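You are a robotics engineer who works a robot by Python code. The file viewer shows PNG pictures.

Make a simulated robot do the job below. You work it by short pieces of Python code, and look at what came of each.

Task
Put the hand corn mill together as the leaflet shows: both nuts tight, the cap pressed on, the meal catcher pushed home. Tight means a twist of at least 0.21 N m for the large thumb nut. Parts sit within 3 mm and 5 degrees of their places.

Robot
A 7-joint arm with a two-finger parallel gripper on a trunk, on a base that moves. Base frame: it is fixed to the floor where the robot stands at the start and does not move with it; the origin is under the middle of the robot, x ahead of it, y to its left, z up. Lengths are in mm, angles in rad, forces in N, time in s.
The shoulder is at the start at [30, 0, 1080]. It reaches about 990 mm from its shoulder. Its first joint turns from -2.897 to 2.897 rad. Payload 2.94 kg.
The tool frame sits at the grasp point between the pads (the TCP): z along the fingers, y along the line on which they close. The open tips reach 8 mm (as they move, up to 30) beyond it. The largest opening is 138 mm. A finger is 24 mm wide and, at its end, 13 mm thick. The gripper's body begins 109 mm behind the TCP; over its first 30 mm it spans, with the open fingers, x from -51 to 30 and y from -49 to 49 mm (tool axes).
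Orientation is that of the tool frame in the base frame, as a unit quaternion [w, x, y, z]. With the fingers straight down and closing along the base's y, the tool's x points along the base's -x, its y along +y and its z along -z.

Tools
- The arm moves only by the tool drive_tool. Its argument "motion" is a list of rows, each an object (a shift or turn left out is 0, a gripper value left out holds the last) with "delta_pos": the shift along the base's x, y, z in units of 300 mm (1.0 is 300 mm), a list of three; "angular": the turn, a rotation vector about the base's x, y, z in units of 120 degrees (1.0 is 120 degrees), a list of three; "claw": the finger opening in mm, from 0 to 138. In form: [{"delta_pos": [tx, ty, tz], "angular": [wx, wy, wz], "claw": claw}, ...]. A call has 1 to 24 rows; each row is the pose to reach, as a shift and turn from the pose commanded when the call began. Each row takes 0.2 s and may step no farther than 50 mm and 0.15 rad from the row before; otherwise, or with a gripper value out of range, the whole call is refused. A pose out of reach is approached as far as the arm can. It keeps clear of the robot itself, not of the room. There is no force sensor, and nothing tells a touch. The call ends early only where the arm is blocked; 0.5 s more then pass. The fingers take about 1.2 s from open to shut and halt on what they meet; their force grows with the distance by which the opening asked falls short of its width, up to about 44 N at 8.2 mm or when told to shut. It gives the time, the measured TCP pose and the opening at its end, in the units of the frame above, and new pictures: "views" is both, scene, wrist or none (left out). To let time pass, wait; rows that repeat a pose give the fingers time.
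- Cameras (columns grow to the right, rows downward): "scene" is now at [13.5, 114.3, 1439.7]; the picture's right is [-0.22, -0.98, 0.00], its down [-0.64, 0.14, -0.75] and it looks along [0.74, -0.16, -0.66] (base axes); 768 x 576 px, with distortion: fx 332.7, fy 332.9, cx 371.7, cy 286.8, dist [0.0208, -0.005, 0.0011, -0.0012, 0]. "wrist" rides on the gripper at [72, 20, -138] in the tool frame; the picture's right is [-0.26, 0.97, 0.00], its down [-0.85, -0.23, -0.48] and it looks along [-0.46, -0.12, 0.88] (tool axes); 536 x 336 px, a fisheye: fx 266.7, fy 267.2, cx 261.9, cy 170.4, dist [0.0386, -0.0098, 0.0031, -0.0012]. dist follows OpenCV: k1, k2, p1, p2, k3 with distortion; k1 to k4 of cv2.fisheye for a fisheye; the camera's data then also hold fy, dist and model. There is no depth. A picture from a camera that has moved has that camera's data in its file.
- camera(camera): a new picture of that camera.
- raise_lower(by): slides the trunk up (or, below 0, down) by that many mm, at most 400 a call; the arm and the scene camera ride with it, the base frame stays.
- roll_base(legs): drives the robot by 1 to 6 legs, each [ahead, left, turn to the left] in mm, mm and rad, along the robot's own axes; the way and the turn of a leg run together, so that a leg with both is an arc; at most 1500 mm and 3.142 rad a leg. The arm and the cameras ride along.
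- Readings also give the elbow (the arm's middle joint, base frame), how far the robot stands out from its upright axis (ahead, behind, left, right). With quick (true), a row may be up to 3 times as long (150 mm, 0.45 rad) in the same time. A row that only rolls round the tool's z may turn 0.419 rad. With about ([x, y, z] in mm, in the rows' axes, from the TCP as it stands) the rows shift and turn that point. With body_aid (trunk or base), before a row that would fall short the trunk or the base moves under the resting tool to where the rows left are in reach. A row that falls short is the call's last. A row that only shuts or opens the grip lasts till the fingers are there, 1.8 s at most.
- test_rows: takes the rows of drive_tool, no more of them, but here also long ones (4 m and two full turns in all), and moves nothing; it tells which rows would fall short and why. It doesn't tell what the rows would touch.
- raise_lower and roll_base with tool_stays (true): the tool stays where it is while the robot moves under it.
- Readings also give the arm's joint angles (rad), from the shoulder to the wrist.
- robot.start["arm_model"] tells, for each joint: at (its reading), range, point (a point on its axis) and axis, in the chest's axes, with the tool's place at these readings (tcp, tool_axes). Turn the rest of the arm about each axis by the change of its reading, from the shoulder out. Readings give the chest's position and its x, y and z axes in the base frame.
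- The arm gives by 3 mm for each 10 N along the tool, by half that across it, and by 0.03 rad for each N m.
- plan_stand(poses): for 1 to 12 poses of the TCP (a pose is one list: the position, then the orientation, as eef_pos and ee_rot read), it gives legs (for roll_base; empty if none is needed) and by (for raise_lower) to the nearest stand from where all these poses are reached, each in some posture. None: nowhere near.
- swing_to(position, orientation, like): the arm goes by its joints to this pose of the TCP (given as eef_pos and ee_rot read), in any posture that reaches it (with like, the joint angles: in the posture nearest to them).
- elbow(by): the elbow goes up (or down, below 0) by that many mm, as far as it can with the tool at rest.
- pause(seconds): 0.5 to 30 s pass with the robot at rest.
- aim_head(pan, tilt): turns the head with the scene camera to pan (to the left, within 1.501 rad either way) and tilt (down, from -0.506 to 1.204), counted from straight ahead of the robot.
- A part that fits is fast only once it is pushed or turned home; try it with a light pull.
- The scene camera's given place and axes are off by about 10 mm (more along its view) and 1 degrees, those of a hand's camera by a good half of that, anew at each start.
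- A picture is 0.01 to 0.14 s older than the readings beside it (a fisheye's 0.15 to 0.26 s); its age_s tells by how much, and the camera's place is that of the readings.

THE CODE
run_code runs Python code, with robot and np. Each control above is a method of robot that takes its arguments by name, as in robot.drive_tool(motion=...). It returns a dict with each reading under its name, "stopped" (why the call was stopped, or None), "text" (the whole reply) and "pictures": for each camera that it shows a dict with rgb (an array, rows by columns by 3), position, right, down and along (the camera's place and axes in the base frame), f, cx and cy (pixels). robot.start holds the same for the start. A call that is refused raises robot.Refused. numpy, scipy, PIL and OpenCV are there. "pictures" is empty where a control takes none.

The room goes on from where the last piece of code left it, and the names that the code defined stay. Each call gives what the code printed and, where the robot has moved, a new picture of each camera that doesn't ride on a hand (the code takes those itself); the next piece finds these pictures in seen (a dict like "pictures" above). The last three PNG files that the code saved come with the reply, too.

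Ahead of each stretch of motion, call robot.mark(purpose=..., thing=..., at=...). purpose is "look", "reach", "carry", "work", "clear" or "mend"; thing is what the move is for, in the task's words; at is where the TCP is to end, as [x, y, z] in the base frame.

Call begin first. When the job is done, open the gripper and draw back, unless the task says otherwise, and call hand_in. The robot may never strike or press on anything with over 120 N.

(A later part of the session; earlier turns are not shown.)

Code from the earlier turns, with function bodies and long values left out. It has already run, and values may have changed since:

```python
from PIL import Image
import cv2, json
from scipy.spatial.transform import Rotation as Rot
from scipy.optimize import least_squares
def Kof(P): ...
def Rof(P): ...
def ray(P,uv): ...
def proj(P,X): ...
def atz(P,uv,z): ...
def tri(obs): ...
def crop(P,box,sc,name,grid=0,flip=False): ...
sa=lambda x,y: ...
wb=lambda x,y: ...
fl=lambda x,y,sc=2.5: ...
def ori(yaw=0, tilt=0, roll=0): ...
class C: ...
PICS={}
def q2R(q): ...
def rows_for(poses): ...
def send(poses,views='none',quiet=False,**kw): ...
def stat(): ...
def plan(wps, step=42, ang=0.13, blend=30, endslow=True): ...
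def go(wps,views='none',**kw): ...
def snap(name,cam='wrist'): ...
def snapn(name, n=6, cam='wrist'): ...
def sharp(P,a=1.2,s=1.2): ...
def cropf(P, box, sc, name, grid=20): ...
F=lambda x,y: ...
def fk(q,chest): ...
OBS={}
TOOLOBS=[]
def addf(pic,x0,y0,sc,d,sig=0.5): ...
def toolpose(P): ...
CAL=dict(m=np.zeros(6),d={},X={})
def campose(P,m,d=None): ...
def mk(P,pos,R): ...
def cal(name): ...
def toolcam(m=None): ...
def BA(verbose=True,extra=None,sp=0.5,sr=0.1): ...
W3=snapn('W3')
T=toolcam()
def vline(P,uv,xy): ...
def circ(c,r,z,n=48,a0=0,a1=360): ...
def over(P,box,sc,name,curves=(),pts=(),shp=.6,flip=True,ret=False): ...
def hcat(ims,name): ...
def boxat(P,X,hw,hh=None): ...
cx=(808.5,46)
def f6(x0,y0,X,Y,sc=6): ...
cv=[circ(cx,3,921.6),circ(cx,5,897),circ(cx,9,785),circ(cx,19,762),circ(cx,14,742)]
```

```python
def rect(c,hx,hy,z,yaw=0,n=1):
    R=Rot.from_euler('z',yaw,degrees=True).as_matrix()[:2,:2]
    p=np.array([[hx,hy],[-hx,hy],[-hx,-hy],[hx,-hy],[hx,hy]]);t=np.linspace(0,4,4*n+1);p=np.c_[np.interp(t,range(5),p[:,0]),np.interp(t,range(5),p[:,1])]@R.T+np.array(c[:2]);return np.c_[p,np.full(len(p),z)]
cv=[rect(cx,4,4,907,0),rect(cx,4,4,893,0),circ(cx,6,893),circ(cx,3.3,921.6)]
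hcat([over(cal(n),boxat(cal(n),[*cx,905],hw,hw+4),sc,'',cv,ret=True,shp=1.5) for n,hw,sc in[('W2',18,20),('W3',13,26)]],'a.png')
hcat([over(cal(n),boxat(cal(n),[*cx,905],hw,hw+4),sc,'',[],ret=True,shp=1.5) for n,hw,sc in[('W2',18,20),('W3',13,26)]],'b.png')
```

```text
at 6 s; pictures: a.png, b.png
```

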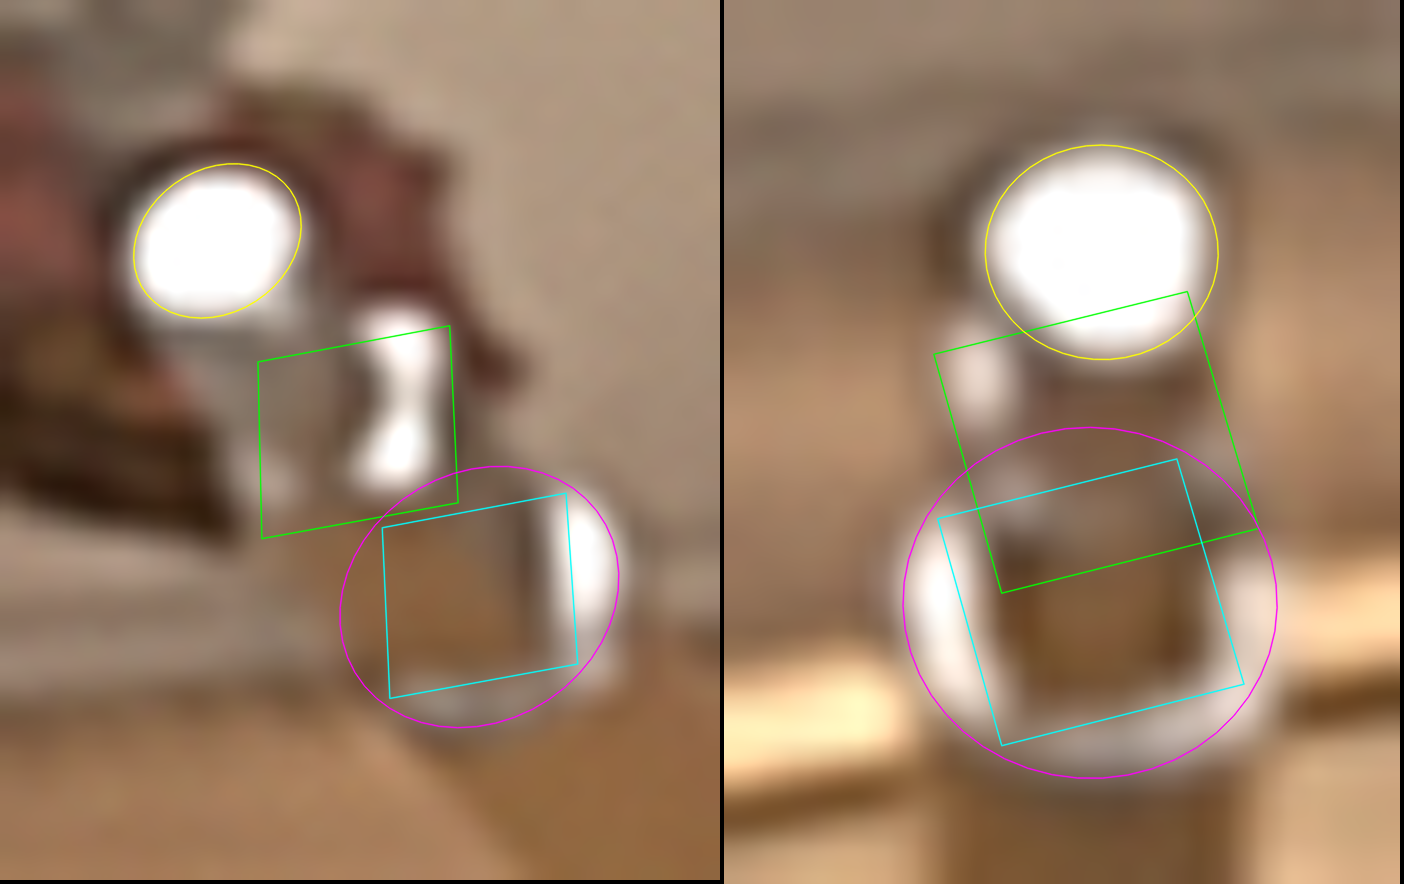

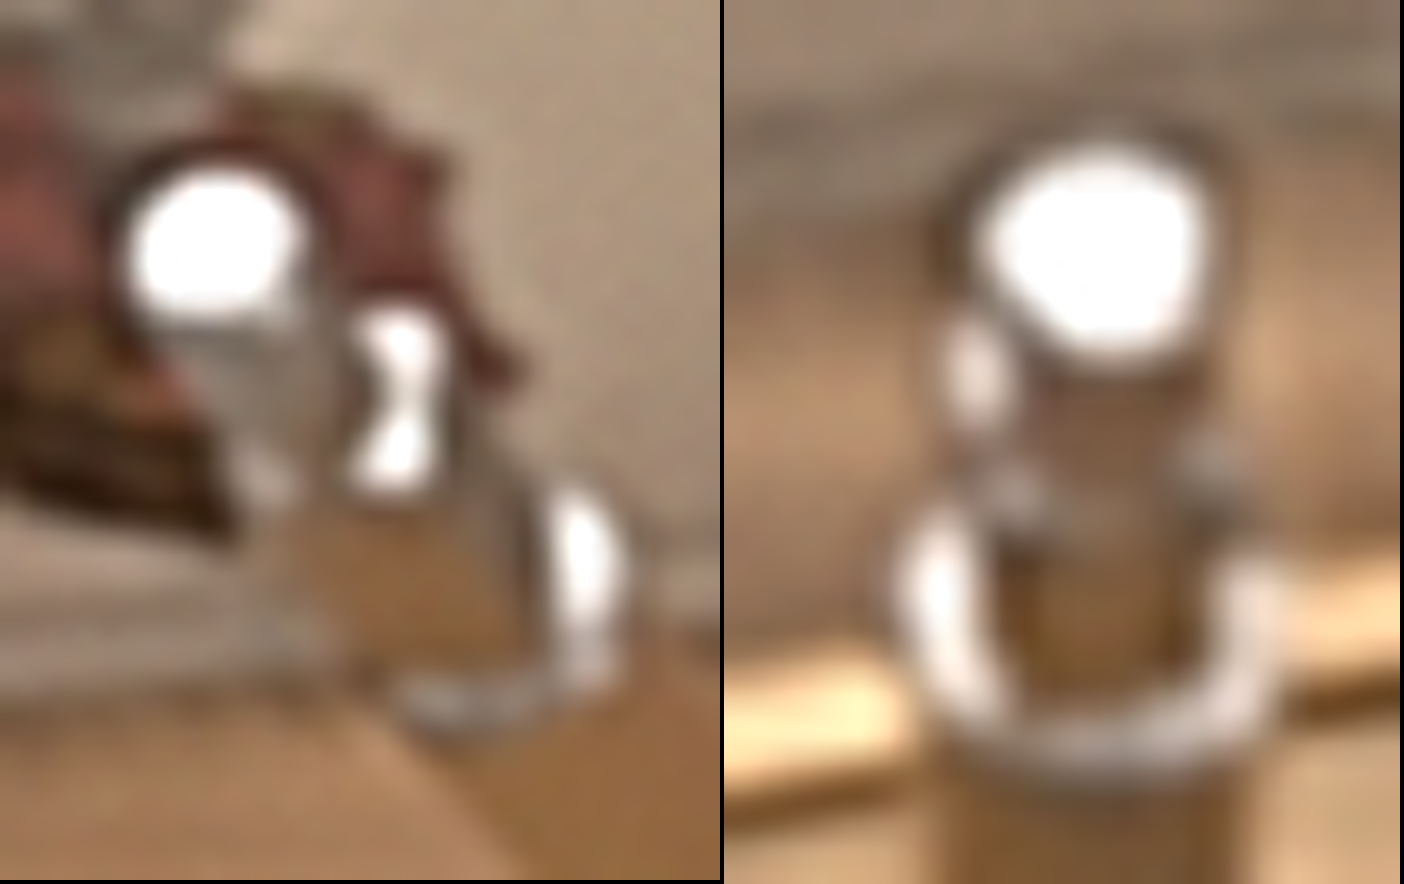

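```python
def perr(n):
    Q=cal(n);p,R=Q['tool'];print(n,'tool',p.round(1),'true-cmd',(p-Q['cmd'][0]).round(1),'rot',np.degrees((R*Q['cmd'][1].inv()).as_rotvec()).round(2))
for n in['W2','W3']:perr(n)
YM=-3.9
go([([808.9,45,924.8],ori(YM),24)])
W4=snapn('W4');perr('W4')
Q=cal('W4')
over(Q,(0,90,340,336),4.5,'a.png',cv+[rect((828.3,257.8),60,75.6,835.4,YM,8)],[CAL['X'][k] for k in['studR','studL','bush','nutL','tBL']])
```

```text
W2 tool [824.8 -36.4 988.7] true-cmd [-0.2 -1.4 -1.3] rot [0.04 0.23 0.05]
W3 tool [810.4  47.4 964.3] true-cmd [-0.6  1.4 -0.7] rot [-0.35  0.13 -0.13]
t 6.5 cmd [808.9  45.  924.8] meas-cmd [ 0.5 -0.9  0.8] rot err(deg) [-0.336  0.241  0.116] grip 23.7 q [-0.126, 0.642, -0.201, 1.48, 0.136, 1.037, -0.04] chestz 1079.4
W4 tool [809.2  43.3 926. ] true-cmd [ 0.3 -1.7  1.2] rot [-0.26  0.26  0.14]
at 6 s; pictures: scene, a.png
```

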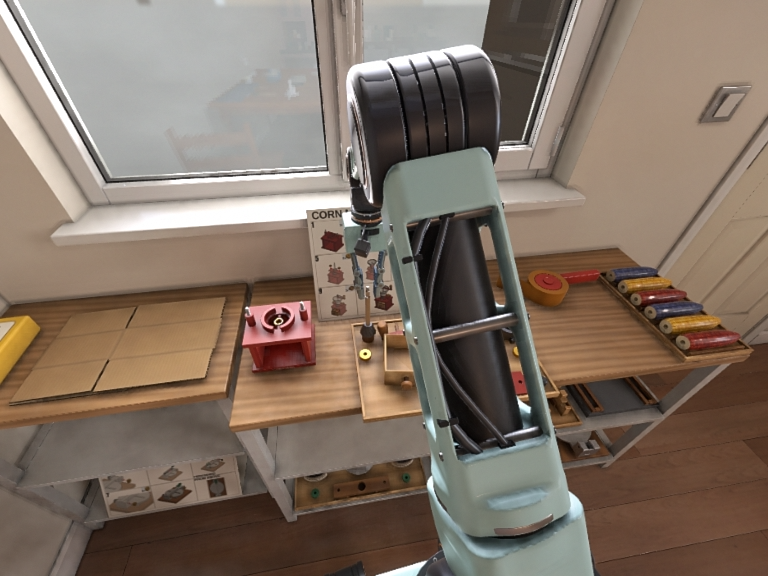

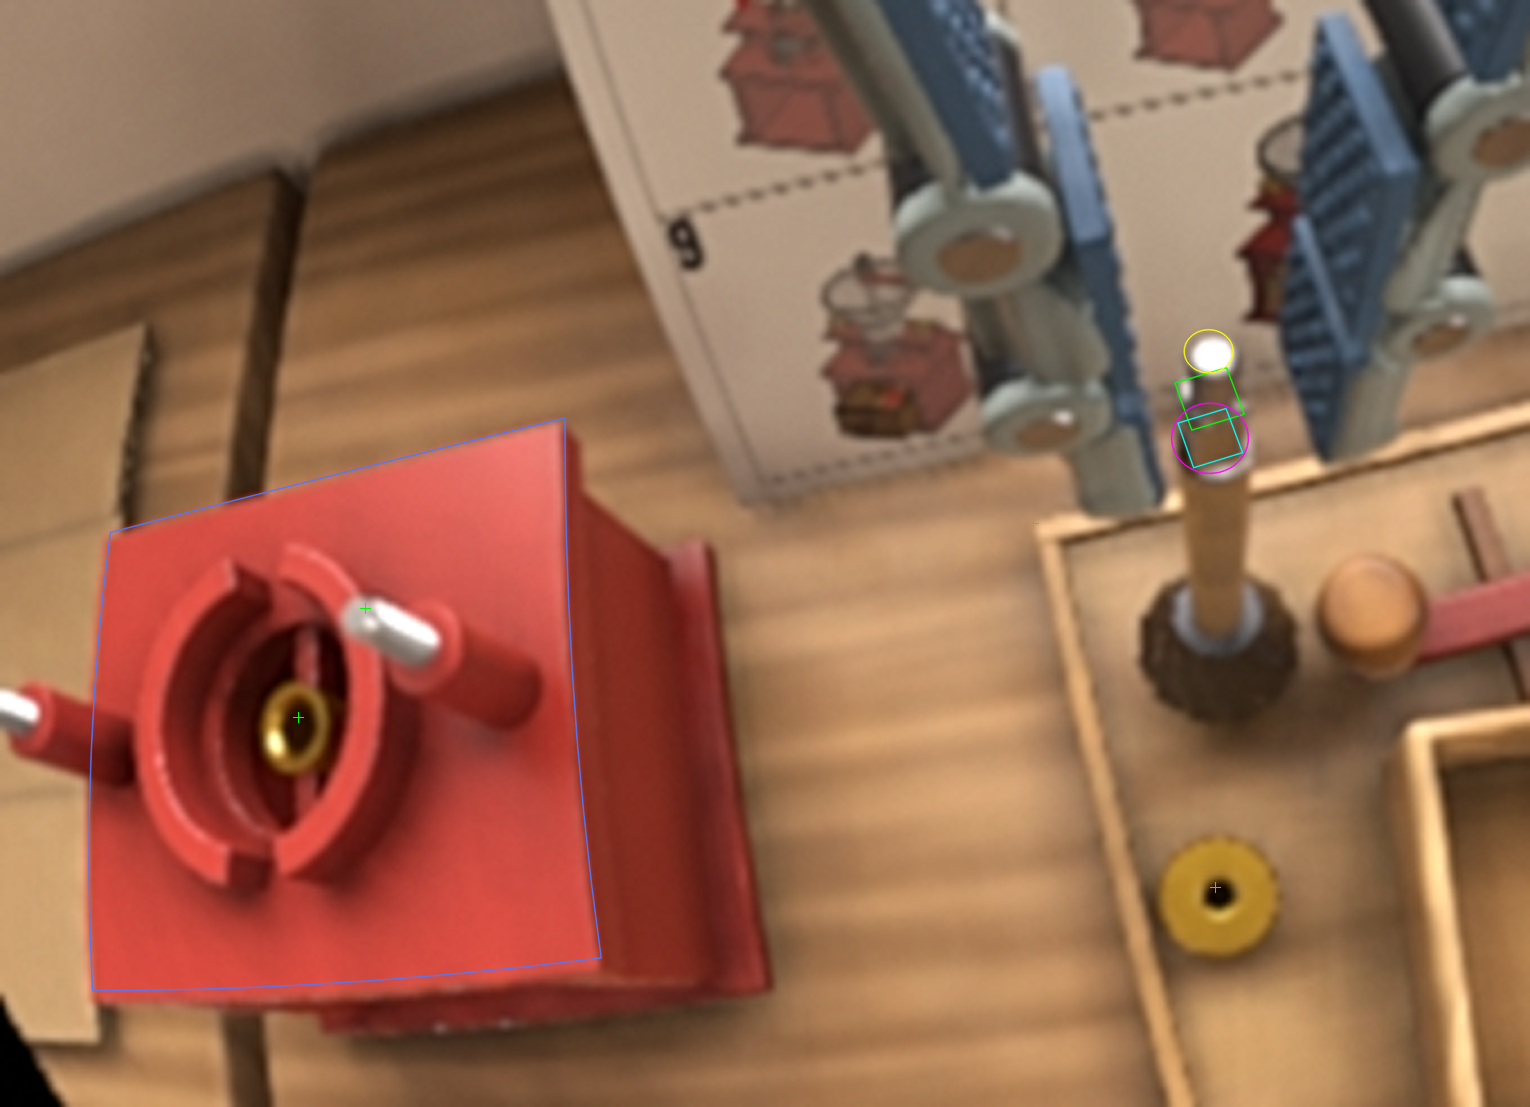

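```python
from scipy.ndimage import map_coordinates, gaussian_filter
from scipy.sparse import lil_matrix
def gray(P):
    if 'g' not in P: P['g']=cv2.cvtColor(P['rgb'],cv2.COLOR_RGB2GRAY).astype(np.float32)
    return P['g']
def onplane(P,uv,X,n):
    d=np.atleast_2d(ray(P,uv));t=np.dot(np.array(X)-P['position'],n)/(d@n);return P['position']+d*t[:,None]
def track(A,uvA,B,X,n,h=7,srch=5):
    Xp=onplane(A,np.array([uvA]),X,n)[0]; c=proj(B,Xp)
    if np.dot(Xp-B['position'],B['along'])<20: return None
    H,Wd=B['rgb'].shape[:2]
    if not(h+2<c[0]<Wd-h-3 and h+2<c[1]<H-h-3): return None
    g=np.stack(np.meshgrid(np.arange(-h,h+1.),np.arange(-h,h+1.)),-1).reshape(-1,2)
    ua=proj(A,onplane(B,c+g,Xp,n))
    if ua.min()<0 or ua[:,0].max()>A['rgb'].shape[1]-1 or ua[:,1].max()>A['rgb'].shape[0]-1: return None
    sc=np.sqrt(abs(np.linalg.det(np.linalg.lstsq(np.c_[g,np.ones(len(g))],ua,rcond=None)[0][:2])))
    if sc>2.6 or sc<.4: return None
    ia=A['rgb'].astype(np.float32);ib=B['rgb'].astype(np.float32)
    if sc>1.1: ia=cv2.GaussianBlur(ia,(0,0),1.0*np.sqrt(sc*sc-1))
    elif sc<.9: ib=cv2.GaussianBlur(ib,(0,0),1.0*np.sqrt(1/sc/sc-1))
    N=2*h+1
    t=cv2.remap(ia,ua[:,0].reshape(N,N).astype(np.float32),ua[:,1].reshape(N,N).astype(np.float32),cv2.INTER_CUBIC)
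    w=cv2.getRectSubPix(ib,(N+2*srch,N+2*srch),(float(c[0]),float(c[1])))
    m=cv2.matchTemplate(w,t,cv2.TM_CCOEFF_NORMED);iy,ix=np.unravel_index(m.argmax(),m.shape)
    if not(0<ix<2*srch and 0<iy<2*srch): return None
    p=m[iy-1:iy+2,ix-1:ix+2];gx=(p[1,2]-p[1,0])/2;gy=(p[2,1]-p[0,1])/2
    Hs=np.array([[p[1,2]+p[1,0]-2*p[1,1],(p[2,2]+p[0,0]-p[0,2]-p[2,0])/4],[0,p[2,1]+p[0,1]-2*p[1,1]]]);Hs[1,0]=Hs[0,1]
    if np.linalg.eigvalsh(Hs).max()>-0.008: return None
    d=-np.linalg.solve(Hs,[gx,gy])
    if np.abs(d).max()>1: return None
    return c+[ix-srch,iy-srch]+d,float(m.max())
NRM={};REF={}
Lp=np.array([CAL['X'][k] for k in['l6','l7','l8','l9','lknob']]);LC=Lp.mean(0);LN=np.linalg.svd(Lp-LC)[2][2];print(LC,LN)
def inleaf(X): return -235<X[1]<160 and 748<X[2]<1000
def seed(name,mask,tag,maxn=60,plane=None,ok=inleaf):
    A=cal(name);pts=cv2.goodFeaturesToTrack(gray(PICS[name]),400,0.02,11,mask=mask,blockSize=7).reshape(-1,2);k=0
    c,n=plane or (LC,LN)
    for uv in pts:
        X=onplane(A,np.array([uv]),c,n)[0]
        if ok(X) and k<maxn and all(np.linalg.norm(X-CAL['X'][j])>10 for j in REF if j in CAL['X']):
            key=f'{tag}{k}';k+=1;OBS[(name,key)]=(uv.astype(float),.3);CAL['X'][key]=X;NRM[key]=n;REF[key]=name
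    return k
def maskf(polys):
    m=np.zeros((336,536),np.uint8)
    for p in polys: cv2.fillPoly(m,[np.array([F(*q) for q in p],np.int32)],255)
    return m
print(seed('W2',maskf([[(178,95),(372,68),(356,130),(372,175),(400,172),(406,240),(205,283),(178,215)]]),'La',45))
print(seed('W3',maskf([[(205,40),(325,25),(300,130),(290,180),(250,185),(232,140)],[(385,20),(440,15),(422,152),(358,164),(362,135),(384,118)]]),'Lb',20))
XS=dict(CAL['X'])
def autotrack(name,keys=None,thr=.9,srch=5):
    B=cal(name);n=0
    for k in (keys or list(REF)):
        if (name,k) in OBS: continue
        X=CAL['X'].get(k,XS.get(k))
        if X is None: continue
        srcs=[a for (a,b) in OBS if b==k and (a==REF[k] or (a,b) in MAN)]
        vd=lambda a:np.linalg.norm(PICS[a]['position']-B['position'])
        a=min(srcs,key=vd)
        t=track(cal(a),OBS[(a,k)][0],B,X,NRM[k],h=7 if k[0]=='L' else 5,srch=srch)
        if t and t[1]>thr: OBS[(name,k)]=(t[0],.3 if k[0]=='L' else .5);n+=1
    return n
for k in ['bush','mBR','mBL','mFR','mFL','bFR','bFL','nutL','nutR','tBL','tFL','tBR','tFR','crank','dFL','dFR','dBL','dBR','brL','brR','brC','brBR','brBL']:
    NRM[k]=np.array([0,0,1.]);REF[k]=[a for a,b in OBS if b==k][-1]
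MAN=set(OBS)
def BA(verbose=True,extra=None,sp=0.6,sr=0.13,show=None):
    cnt={}
    for (a,b) in OBS: cnt.setdefault(b,[]).append(a)
    pts=[k for k in cnt if len(cnt[k])>1]; pics=sorted({a for a,b in OBS if b in pts})
    for a in pics: PICS[a]['tp']=toolpose(PICS[a])
    X0=np.array([CAL['X'][k] if k in CAL['X'] else tri([(cal(a),OBS[(a,k)][0]) for a in cnt[k]])[0] for k in pts])
    m=CAL['m'].copy();d=np.array([CAL['d'].get(a,np.zeros(6)) for a in pics]);X=X0.copy()
    idx={a:np.array([i for i,k in enumerate(pts) if (a,k) in OBS]) for a in pics}
    uv={a:np.array([OBS[(a,pts[i])][0] for i in idx[a]]) for a in pics}; sg={a:np.array([OBS[(a,pts[i])][1] for i in idx[a]])[:,None] for a in pics}
    nP=6+6*len(pics);N=nP+3*len(pts)
    def rp(a,m,dd,XX):
        pos,R,_,_=campose(PICS[a],m,dd);return (proj(mk(PICS[a],pos,R),XX)-uv[a])/sg[a]
    def rt(m): return ((proj(toolcam(m),np.array([t[0] for t in TOOLOBS]))-np.array([t[1] for t in TOOLOBS]))/np.array([t[2] for t in TOOLOBS])[:,None]).ravel()
    E6=np.eye(6)*1e-3
    for it in range(12):
        H=np.zeros((N,N));g=np.zeros(N)
        w=np.r_[[1/4]*3,[1/.5]*3]**2;H[range(6),range(6)]+=w;g[:6]+=w*m
        r0=rt(m);J=np.array([(rt(m+e)-r0)/1e-3 for e in E6]).T;H[:6,:6]+=J.T@J;g[:6]+=J.T@r0
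        for j,a in enumerate(pics):
            s=slice(6+6*j,12+6*j);w=np.r_[[1/sp]*3,[1/sr]*3]**2;H[s,s]+=np.diag(w);g[s]+=w*d[j]
            XX=X[idx[a]];r0=rp(a,m,d[j],XX);wt=1/np.sqrt(1+(r0**2).sum(1)/4)[:,None];n=len(XX)
            J=np.zeros((n,2,N))
            for i in range(6):
                J[:,:,i]=(rp(a,m+E6[i],d[j],XX)-r0)/1e-3;J[:,:,6+6*j+i]=(rp(a,m,d[j]+E6[i],XX)-r0)/1e-3
            for i in range(3): J[np.arange(n),:,nP+3*idx[a]+i]=(rp(a,m,d[j],XX+E6[i,:3])-r0)/1e-3
            J=(J*wt[:,:,None]).reshape(2*n,N);H+=J.T@J;g+=J.T@(r0*wt).ravel()
        li=[i for i,k in enumerate(pts) if k[0]=='L']
        if li:
            c=np.median(X[li],0);ww=1/(1+((X[li]-LC)@LN/3)**2);c=(X[li]*ww[:,None]).sum(0)/ww.sum();nn=np.linalg.svd((X[li]-c)*ww[:,None])[2][2]
            B_=np.c_[np.ones(len(li)),X[li,1],X[li,2]];Pm=np.eye(len(li))-B_@np.linalg.pinv(B_);J=np.zeros((len(li),N))
            for q,i in enumerate(li): J[:,nP+3*i:nP+3*i+3]=Pm[:,[q]]*nn/.3
            r0=Pm@((X[li]-c)@nn)/.3;H+=J.T@J;g+=J.T@r0
        H[range(nP,N),range(nP,N)]+=1e-4
        st=-np.linalg.solve(H,g);m+=st[:6];d+=st[6:nP].reshape(-1,6);X+=st[nP:].reshape(-1,3)
        if np.abs(st).max()<.02: break
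    CAL['m']=m;CAL['d'].update(dict(zip(pics,d)));CAL['X'].update(dict(zip(pts,X)))
    if li: globals()['LC']=c;globals()['LN']=nn
    cv_=np.sqrt(np.diag(np.linalg.inv(H)));bad=0
    for j,a in enumerate(pics):
        e=rp(a,m,d[j],X[idx[a]]);o=[]
        for i,v in zip(idx[a],e):
            if np.linalg.norm(v)>4:
                if (a,pts[i]) not in MAN: del OBS[(a,pts[i])];bad+=1
                else: o.append((pts[i],(v*OBS[(a,pts[i])][1]).round(1).tolist()))
        if verbose and (show is None or a in show): print(a,len(e),'med %.2f'%np.median(np.linalg.norm(e*sg[a],axis=1)),'d',d[j].round(2),o)
    if verbose:
        print('mount',m.round(2),'+-',cv_[:6].round(2),'dropped',bad,'tool',np.abs(rt(m)).max().round(1))
        for i,k in enumerate(pts):
            if k[0] not in 'Ll' and (show is None or k in show): print(' ',k,X[i].round(1),cv_[nP+3*i:nP+3*i+3].round(1))
for n in ['W0','W1','W2','W3','W4']: print(n,autotrack(n))
addf('W4',0,90,4.5,dict(shaft=(1211,354)));MAN.add(('W4','shaft'))
BA(False);BA()
for n in['W2','W3','W4']:perr(n)
```

```text
[946.52  -36.161 847.68 ] [-0.856  0.061  0.513]
45
20
W0 28
W1 43
W2 16
W3 26
W4 50
W0 46 med 0.17 d [ 0.2   0.17  0.38 -0.04 -0.2   0.01] []
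W1 67 med 0.11 d [-0.45 -0.29 -0.06 -0.09 -0.03 -0.06] []
W2 70 med 0.08 d [-0.7   0.7   0.4   0.14  0.36 -0.01] []
W3 72 med 0.07 d [ 0.1  -0.5   0.04 -0.03 -0.11  0.08] []
W4 51 med 0.07 d [ 0.85 -0.08 -0.77  0.03 -0.05  0.  ] []
mount [ 3.8   0.49 -1.29  0.34 -0.45 -0.05] +- [0.53 0.6  0.62 0.18 0.15 0.12] dropped 0 tool 0.5
  studR [822.7 196.8 890.1] [1.  0.8 1.4]
  studL [831.4 316.9 889.1] [1.5 1.2 2. ]
  bush [827.1 256.5 837.6] [1.  1.  1.6]
  mBR [881.  177.4 838.6] [1.2 0.9 1.6]
  mBL [891.3 327.6 837.1] [1.4 1.3 1.9]
  mFR [762.1 185.7 837.9] [0.8 0.8 1.5]
  bFR [757.4 185.6 742.2] [1.1 1.  2. ]
  bFL [766.5 335.2 745. ] [1.3 1.5 2.3]
  shaft [807.4  46.1 923.2] [0.7 0.5 1.1]
  nutL [749.3  65.  759.1] [0.9 0.9 1.9]
  tBL [857.1  81.8 755.9] [1.5 0.9 2.7]
  tFL [590.4 101.3 742.5] [1.3 1.2 3.2]
  mFL [772.  335.3 837.6] [1.2 1.5 2. ]
  crank [786.5 -90.2 780.8] [1.  1.1 2. ]
  dFL [665.2  37.9 797.1] [1.4 1.3 2.9]
  dFR [643.  -53.7 798.5] [1.4 1.7 2.9]
  dBL [768.5  15.4 800.6] [0.9 0.8 1.9]
  dBR [746.9 -79.3 798.4] [0.9 1.3 2.1]
  tBR [ 825.5 -358.3  751.2] [2.  5.  4.5]
  nutR [ 675.5 -308.4  757.8] [1.2 4.  4.3]
  brL [ 610.3 -146.5  761.2] [1.2 2.  2.9]
  brR [ 600.7 -267.5  752.2] [1.1 1.9 2.2]
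  brC [ 605.9 -207.   778. ] [1.3 2.5 2.9]
  tFR [ 558.2 -338.2  752.1] [1.8 4.5 4.2]
  brBR [ 626.6 -286.3  748.7] [1.4 3.5 3.6]
  brBL [ 637.7 -136.2  755.6] [1.2 2.1 3.2]
W2 tool [824.6 -36.1 988.9] true-cmd [-0.4 -1.1 -1.1] rot [0.08 0.44 0.07]
W3 tool [809.7  47.3 964.7] true-cmd [-1.3  1.3 -0.3] rot [-0.31  0.16 -0.08]
W4 tool [810.1  43.3 925.2] true-cmd [ 1.2 -1.7  0.4] rot [-0.24  0.21  0.14]
at 6 s; pictures: none, as the robot has not moved
```

```python
p=C.p+[-2.3,2.4,0]
send([(p,C.R,18),(p,C.R,0)])
W5=snapn('W5');print(autotrack('W5'));BA(show=['W5','shaft','bush']);perr('W5')
Q=cal('W5');cx=CAL['X']['shaft'][:2]
over(Q,(200,110,340,280),7,'a.png',[circ(cx,3,923.2),circ(cx,6,894),circ(cx,9,797),circ(cx,19,769)])
```

```text
t 7.3 cmd [806.6  47.4 924.8] meas-cmd [ 0.2 -0.2  1.4] rot err(deg) [-0.336  0.241  0.231] grip 8.4 q [-0.131, 0.635, -0.201, 1.492, 0.136, 1.031, -0.037] chestz 1079.4
45
W5 45 med 0.06 d [ 0.23 -0.62 -0.34 -0.03 -0.06 -0.02] []
mount [ 3.85  0.31 -1.32  0.28 -0.46 -0.05] +- [0.53 0.58 0.61 0.17 0.15 0.12] dropped 0 tool 0.5
  bush [826.9 256.7 838. ] [0.9 1.  1.5]
  shaft [807.3  46.3 923.3] [0.7 0.5 1.1]
W5 tool [807.4  46.4 925.7] true-cmd [ 0.8 -1.   0.9] rot [-0.27  0.17  0.17]
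at 7 s; pictures: scene, a.png
```

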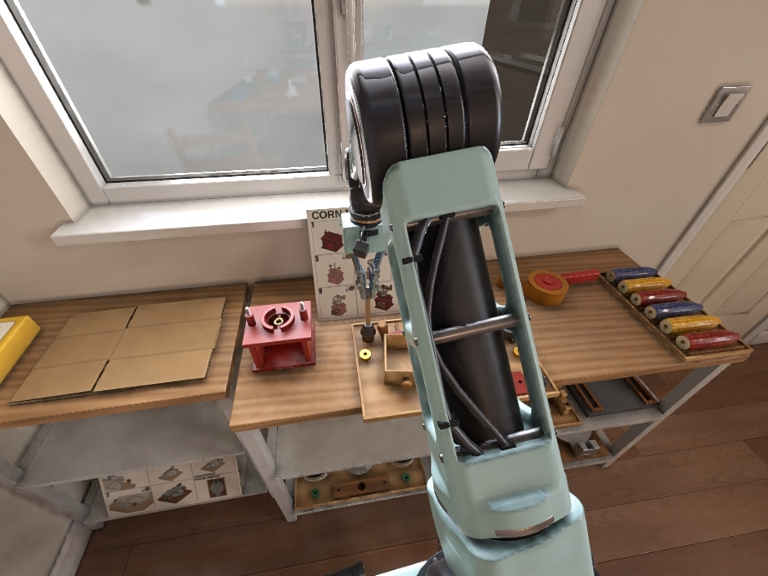

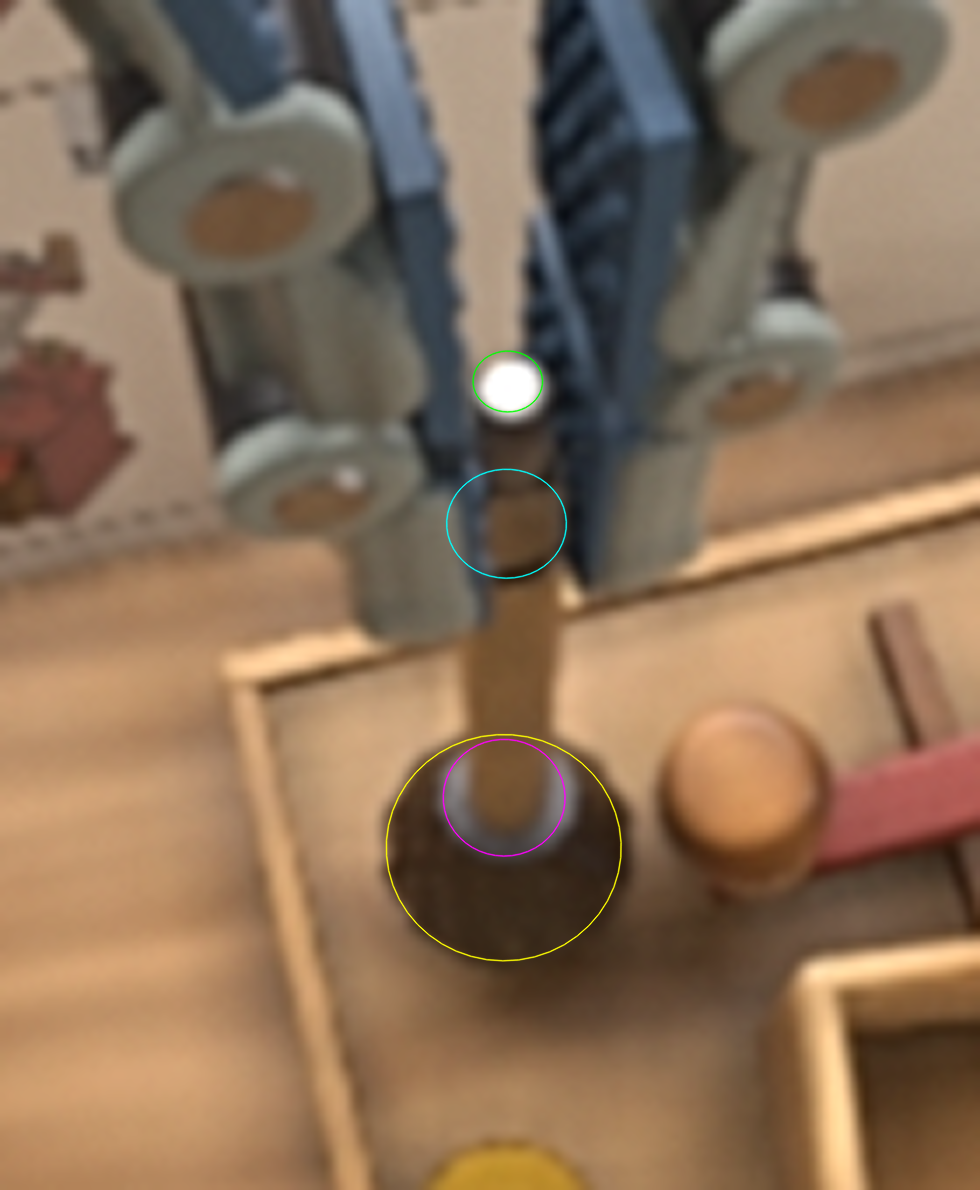

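```python
pl=plan([([806.6,47.4,985],),([815,110,1092],),([826.4,257.2,1090],)],blend=40)
print(len(pl),robot.test_rows(motion=rows_for(pl))['text'])
robot.mark(purpose='carry',thing='shaft with grinding cone',at=[827,257,995])
send(pl)
W6=snapn('W6');print(autotrack('W6'));BA(show=['W6','shaft','bush']);perr('W6')
Q=cal('W6');mc=CAL['X']['bush']
over(Q,(180,130,380,320),6,'a.png',[rect(mc,60,75.6,838,YM,8)],[CAL['X'][k] for k in['studR','studL','bush']])
```

```text
9 every row is in reach
t 10.3 cmd [ 826.4  257.2 1090. ] meas-cmd [ 0.3  0.1 -0.7] rot err(deg) [-0.336  0.241  0.231] grip 8.4 q [-0.414, 0.709, -0.145, 0.876, 0.093, 1.566, 0.367] chestz 1079.1
68
W6 68 med 0.09 d [ 0.2   0.44  0.   -0.   -0.04 -0.01] []
mount [ 3.99  0.12 -1.33  0.2  -0.51 -0.03] +- [0.51 0.5  0.61 0.14 0.14 0.11] dropped 0 tool 0.6
  bush [826.8 256.6 838.6] [0.9 0.9 1.4]
  shaft [807.1  46.3 923.7] [0.7 0.5 1. ]
W6 tool [ 825.9  257.3 1089.6] true-cmd [-0.5  0.1 -0.4] rot [-0.22  0.21  0.19]
at 10 s; pictures: scene, a.png
```

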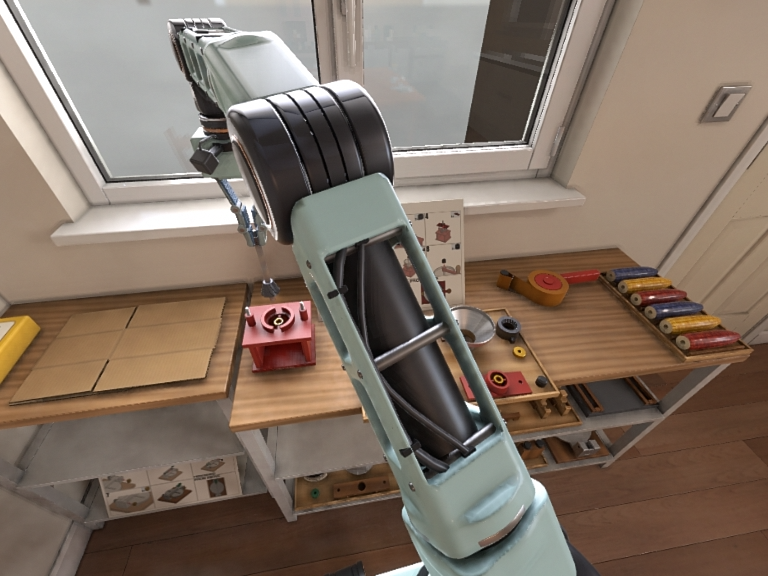

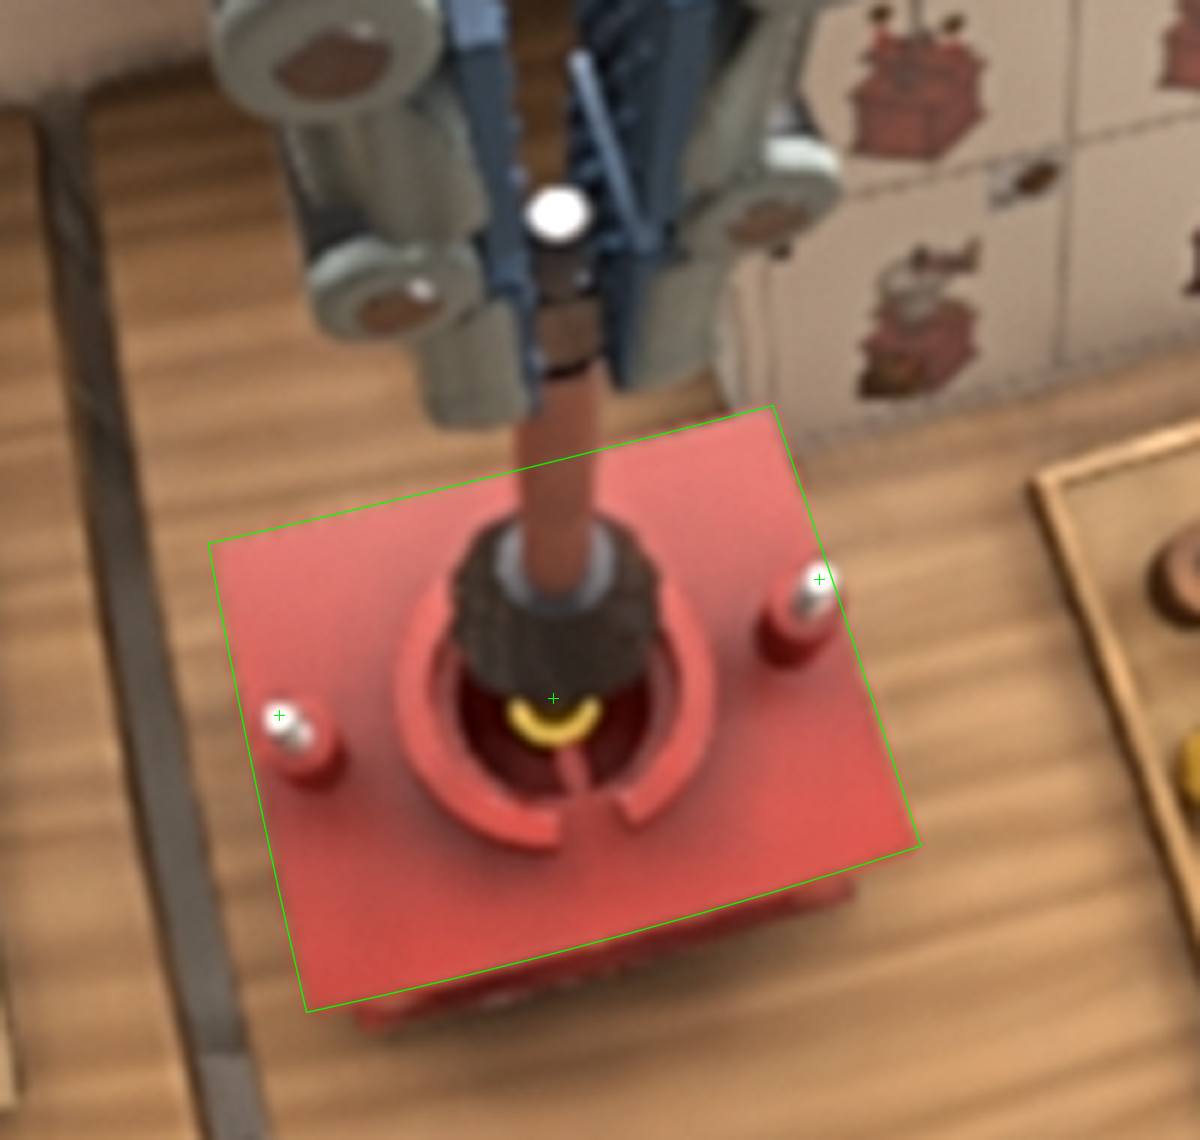

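```python
addf('W6',180,130,6,dict(studR=(820,578),studL=(278,717)),.5);MAN|={('W6','studR'),('W6','studL')}
BA(show=['W6','studR','studL','bush','mBR','mBL','mFR','mFL'])
def edgefit(P,c0,r0,z,pol=0,a0=0,a1=360,n=60,w=2.5,chan=None,freez=False,fixr=False,it=3,show=False):
    # fits a level circle to the strongest edge near the guess
    im=P['rgb'].astype(np.float32);c=np.array(c0[:2],float);r=r0
    for _ in range(it):
        a=np.radians(np.linspace(a0,a1,n,endpoint=False));u=np.c_[np.cos(a),np.sin(a)];ds=np.arange(-w,w+.01,.1);pts=[];ws=[]
        for k in range(n):
            X=np.c_[c+u[k]*(r+ds)[:,None],np.full(len(ds),z)];uv=proj(P,X)
            if uv.min()<1 or uv[:,0].max()>im.shape[1]-2 or uv[:,1].max()>im.shape[0]-2: continue
            v=np.stack([cv2.remap(im[...,j],uv[:,0].astype(np.float32)[None],uv[:,1].astype(np.float32)[None],cv2.INTER_CUBIC)[0] for j in range(3)],1)
            v=gaussian_filter(v,(3,0),mode='nearest');g=np.gradient(v,axis=0)
            g=np.linalg.norm(g,axis=1) if pol==0 else pol*(g@np.array(chan if chan is not None else [.33,.33,.33]))
            j=g.argmax()
            if 3<j<len(ds)-4 and g[j]>0: pts.append(X[j,:2]);ws.append(g[j])
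        pts=np.array(pts);ws=np.sqrt(np.minimum(np.array(ws)/np.median(ws),1.3))
        s=least_squares(lambda x:(np.linalg.norm(pts-x[:2],axis=1)-(r0 if fixr else x[2]))*ws,[*c,r],loss='cauchy',f_scale=.3);c=s.x[:2];r=r0 if fixr else s.x[2]
    return np.r_[c,r,np.median(np.abs(s.fun)),len(pts)]
for n in['W3','W4','W5','W6']:
    Q=cal(n);dz=0 if n!='W6' else Q['tool'][0][2]-cal('W5')['tool'][0][2]-.7; c0=(807.2,46) if n!='W6' else (826,257)
    print(n,'cone base',edgefit(Q,c0,19.5,771+dz,pol=1),'top',edgefit(Q,c0,2.6,923.7+dz,pol=-1,w=1.5,n=24))
Q=cal('W6');print('bush',edgefit(Q,CAL['X']['bush'],11,838.6,pol=-1,a0=110,a1=250))
Sx=seen['scene'];crop(Sx,(235,215,325,380),8,'a.png',10)
```

```text
W6 70 med 0.09 d [ 0.22  0.42 -0.02 -0.   -0.04 -0.02] []
mount [ 4.    0.11 -1.32  0.2  -0.51 -0.03] +- [0.5  0.5  0.61 0.13 0.14 0.11] dropped 0 tool 0.6
  studR [822.4 196.8 891.1] [0.8 0.6 1.1]
  studL [831.  316.9 890.4] [1.  0.8 1.5]
  bush [826.9 256.6 838.6] [0.9 0.9 1.4]
  mBR [880.6 177.6 839.7] [1.1 0.8 1.5]
  mBL [890.9 327.6 838.6] [1.3 1.2 1.6]
  mFR [761.8 186.  838.9] [0.7 0.8 1.4]
  mFL [771.8 335.5 838.9] [1.1 1.5 1.8]
W3 cone base [806.887  46.048  19.774   0.259  60.   ] top [806.953  46.363   2.818   0.107  24.   ]
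W4 cone base [806.92  45.99  20.03   0.21  60.  ] top [806.839  46.196   2.741   0.009  24.   ]
W5 cone base [806.661  45.873  19.996   0.239  59.   ] top [806.163  46.288   2.684   0.042  24.   ]
W6 cone base [825.499 256.684  20.09    0.385  52.   ] top [825.211 257.028   2.818   0.027  24.   ]
bush [826.653 256.643  10.938   0.256  60.   ]
at 10 s; pictures: a.png
```

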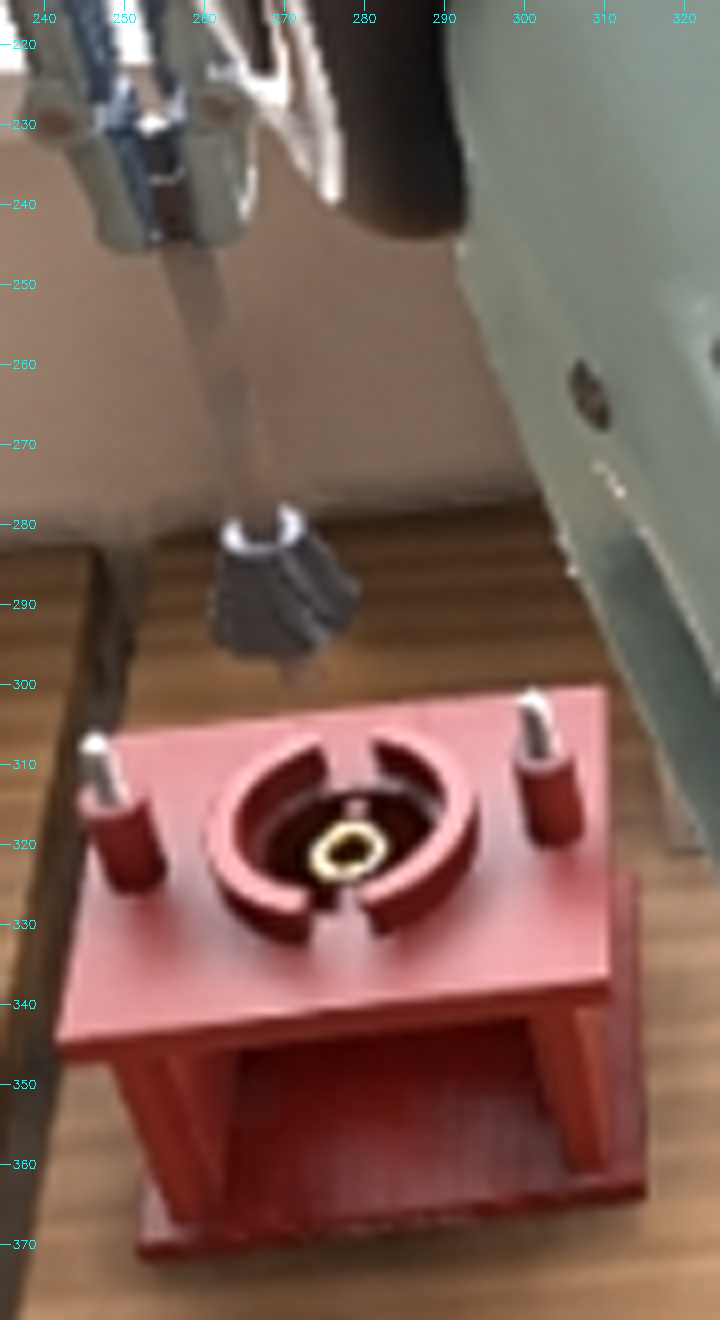

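```python
go([([827.0,257.4,1027],)])
W7=snapn('W7');print(autotrack('W7'));BA(False);perr('W7')
Q=cal('W7');tz=Q['tool'][0][2]
e=edgefit(Q,(826.5,256.6),20,tz-155.4,pol=1,a0=60,a1=300);print('cone',e,edgefit(Q,(826.5,256.6),2.7,tz-2.7,pol=-1,w=1.5,n=24))
over(Q,(180,150,380,320),6,'a.png',[rect(mc,60,75.2,838.8,YM,8),circ(e,e[2],tz-155.4)],[CAL['X'][k] for k in['studR','studL','bush']])
```

```text
t 11.3 cmd [ 827.   257.4 1027. ] meas-cmd [ 0.4 -0.6 -2. ] rot err(deg) [-0.332  0.355  0.116] grip 8.4 q [-0.442, 0.717, -0.182, 1.049, 0.12, 1.391, 0.347] chestz 1079.4
69
W7 tool [ 826.6  256.7 1025.5] true-cmd [-0.4 -0.7 -1.5] rot [-0.23  0.3   0.08]
cone [828.393 254.02   22.884   0.534  43.   ] [825.736 256.535   2.81    0.03   24.   ]
at 11 s; pictures: scene, a.png
```

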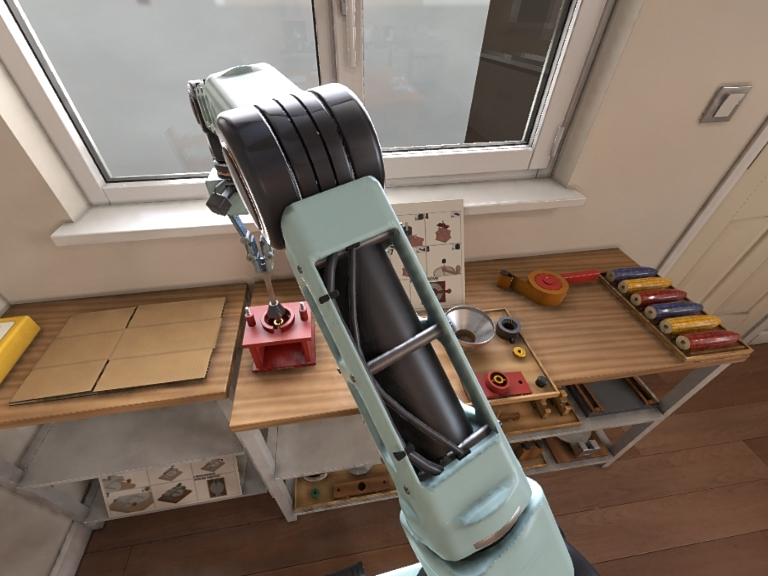

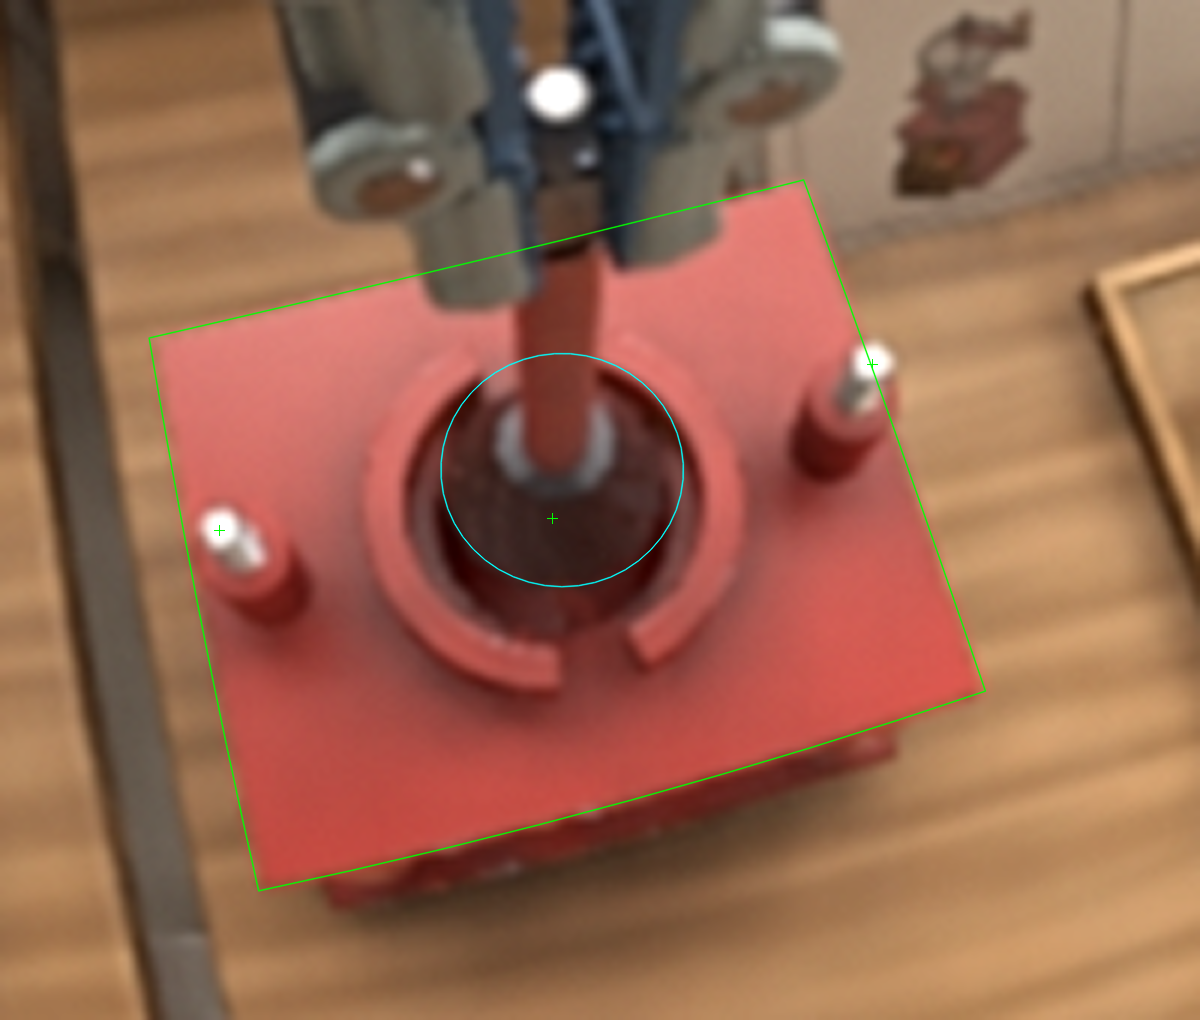

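```python
def quick(name,show=None,**k):
    P=snapn(name);n=autotrack(name,**k);BA(False);print('tracked',n,end=' ');perr(name);return cal(name)
go([([827.9,257.9,1022],),([827.9,257.9,1008],)],step=7,blend=0)
Q=quick('W8');tz=Q['tool'][0][2]
print(edgefit(Q,(826.5,256.6),2.7,tz-2.7,pol=-1,w=1.5,n=24))
over(Q,(180,150,380,320),6,'a.png',[rect(mc,60,75.2,838.8,YM,8),circ(mc,10,tz-129),circ(mc,20,tz-155.4)],[CAL['X'][k] for k in['studR','studL','bush']])
```

```text
t 13.0 cmd [ 827.9  257.9 1008. ] meas-cmd [ 0.2  1.4 -1.1] rot err(deg) [-0.115  0.004  0.231] grip 8.4 q [-0.445, 0.726, -0.18, 1.086, 0.119, 1.34, 0.347] chestz 1079.4
tracked 69 W8 tool [ 827.8  258.4 1007.4] true-cmd [-0.1  0.5 -0.6] rot [-0.26  0.05  0.16]
[827.089 258.416   2.835   0.056  24.   ]
at 13 s; pictures: scene, a.png
```

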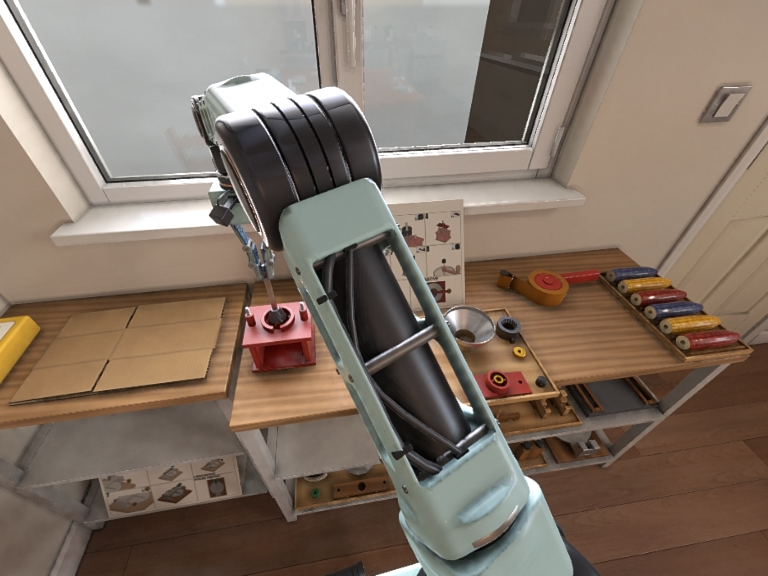

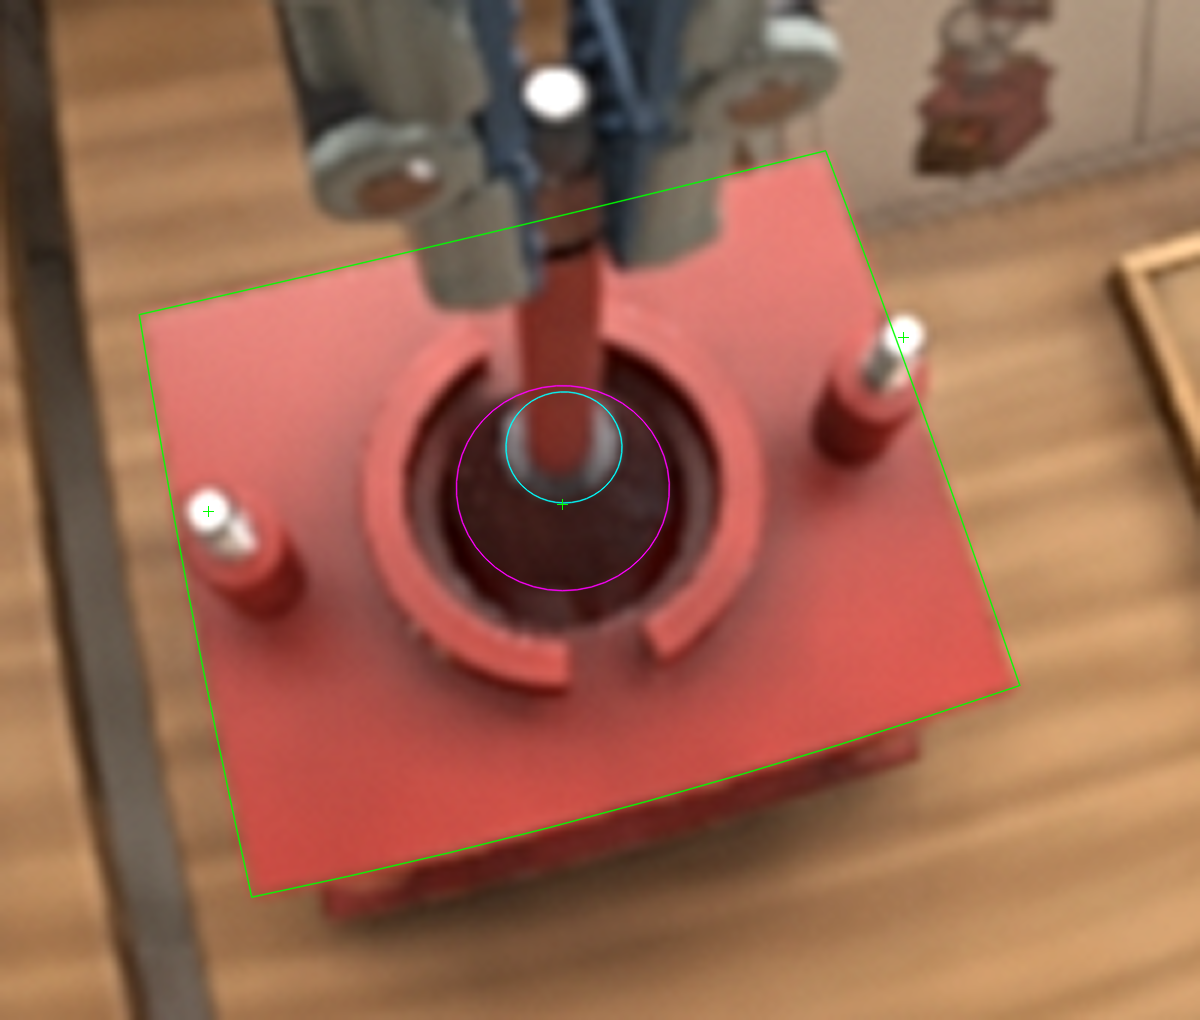

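```python
go([([827.5,256.9,988],)],step=8)
Q=quick('W9');tz=Q['tool'][0][2]
print(edgefit(Q,(826.5,256.6),2.7,tz-2.7,pol=-1,w=1.5,n=24))
over(Q,(180,150,380,320),6,'a.png',[rect(mc,60,75.2,838.8,YM,8),circ(mc,10,tz-129),circ(mc,20,tz-155.4)],[CAL['X'][k] for k in['studR','studL','bush']])
```

```text
t 14.1 cmd [827.5 256.9 988. ] meas-cmd [1.9 1.9 5.6] rot err(deg) [ 0.115 -0.004  0.116] grip 8.4 q [-0.442, 0.735, -0.176, 1.112, 0.122, 1.306, 0.344] chestz 1080.4
tracked 69 W9 tool [828.  257.8 994.4] true-cmd [0.5 0.9 6.4] rot [-0.09 -0.16  0.13]
[827.447 257.884   2.867   0.1    24.   ]
at 14 s; pictures: scene, a.png
```

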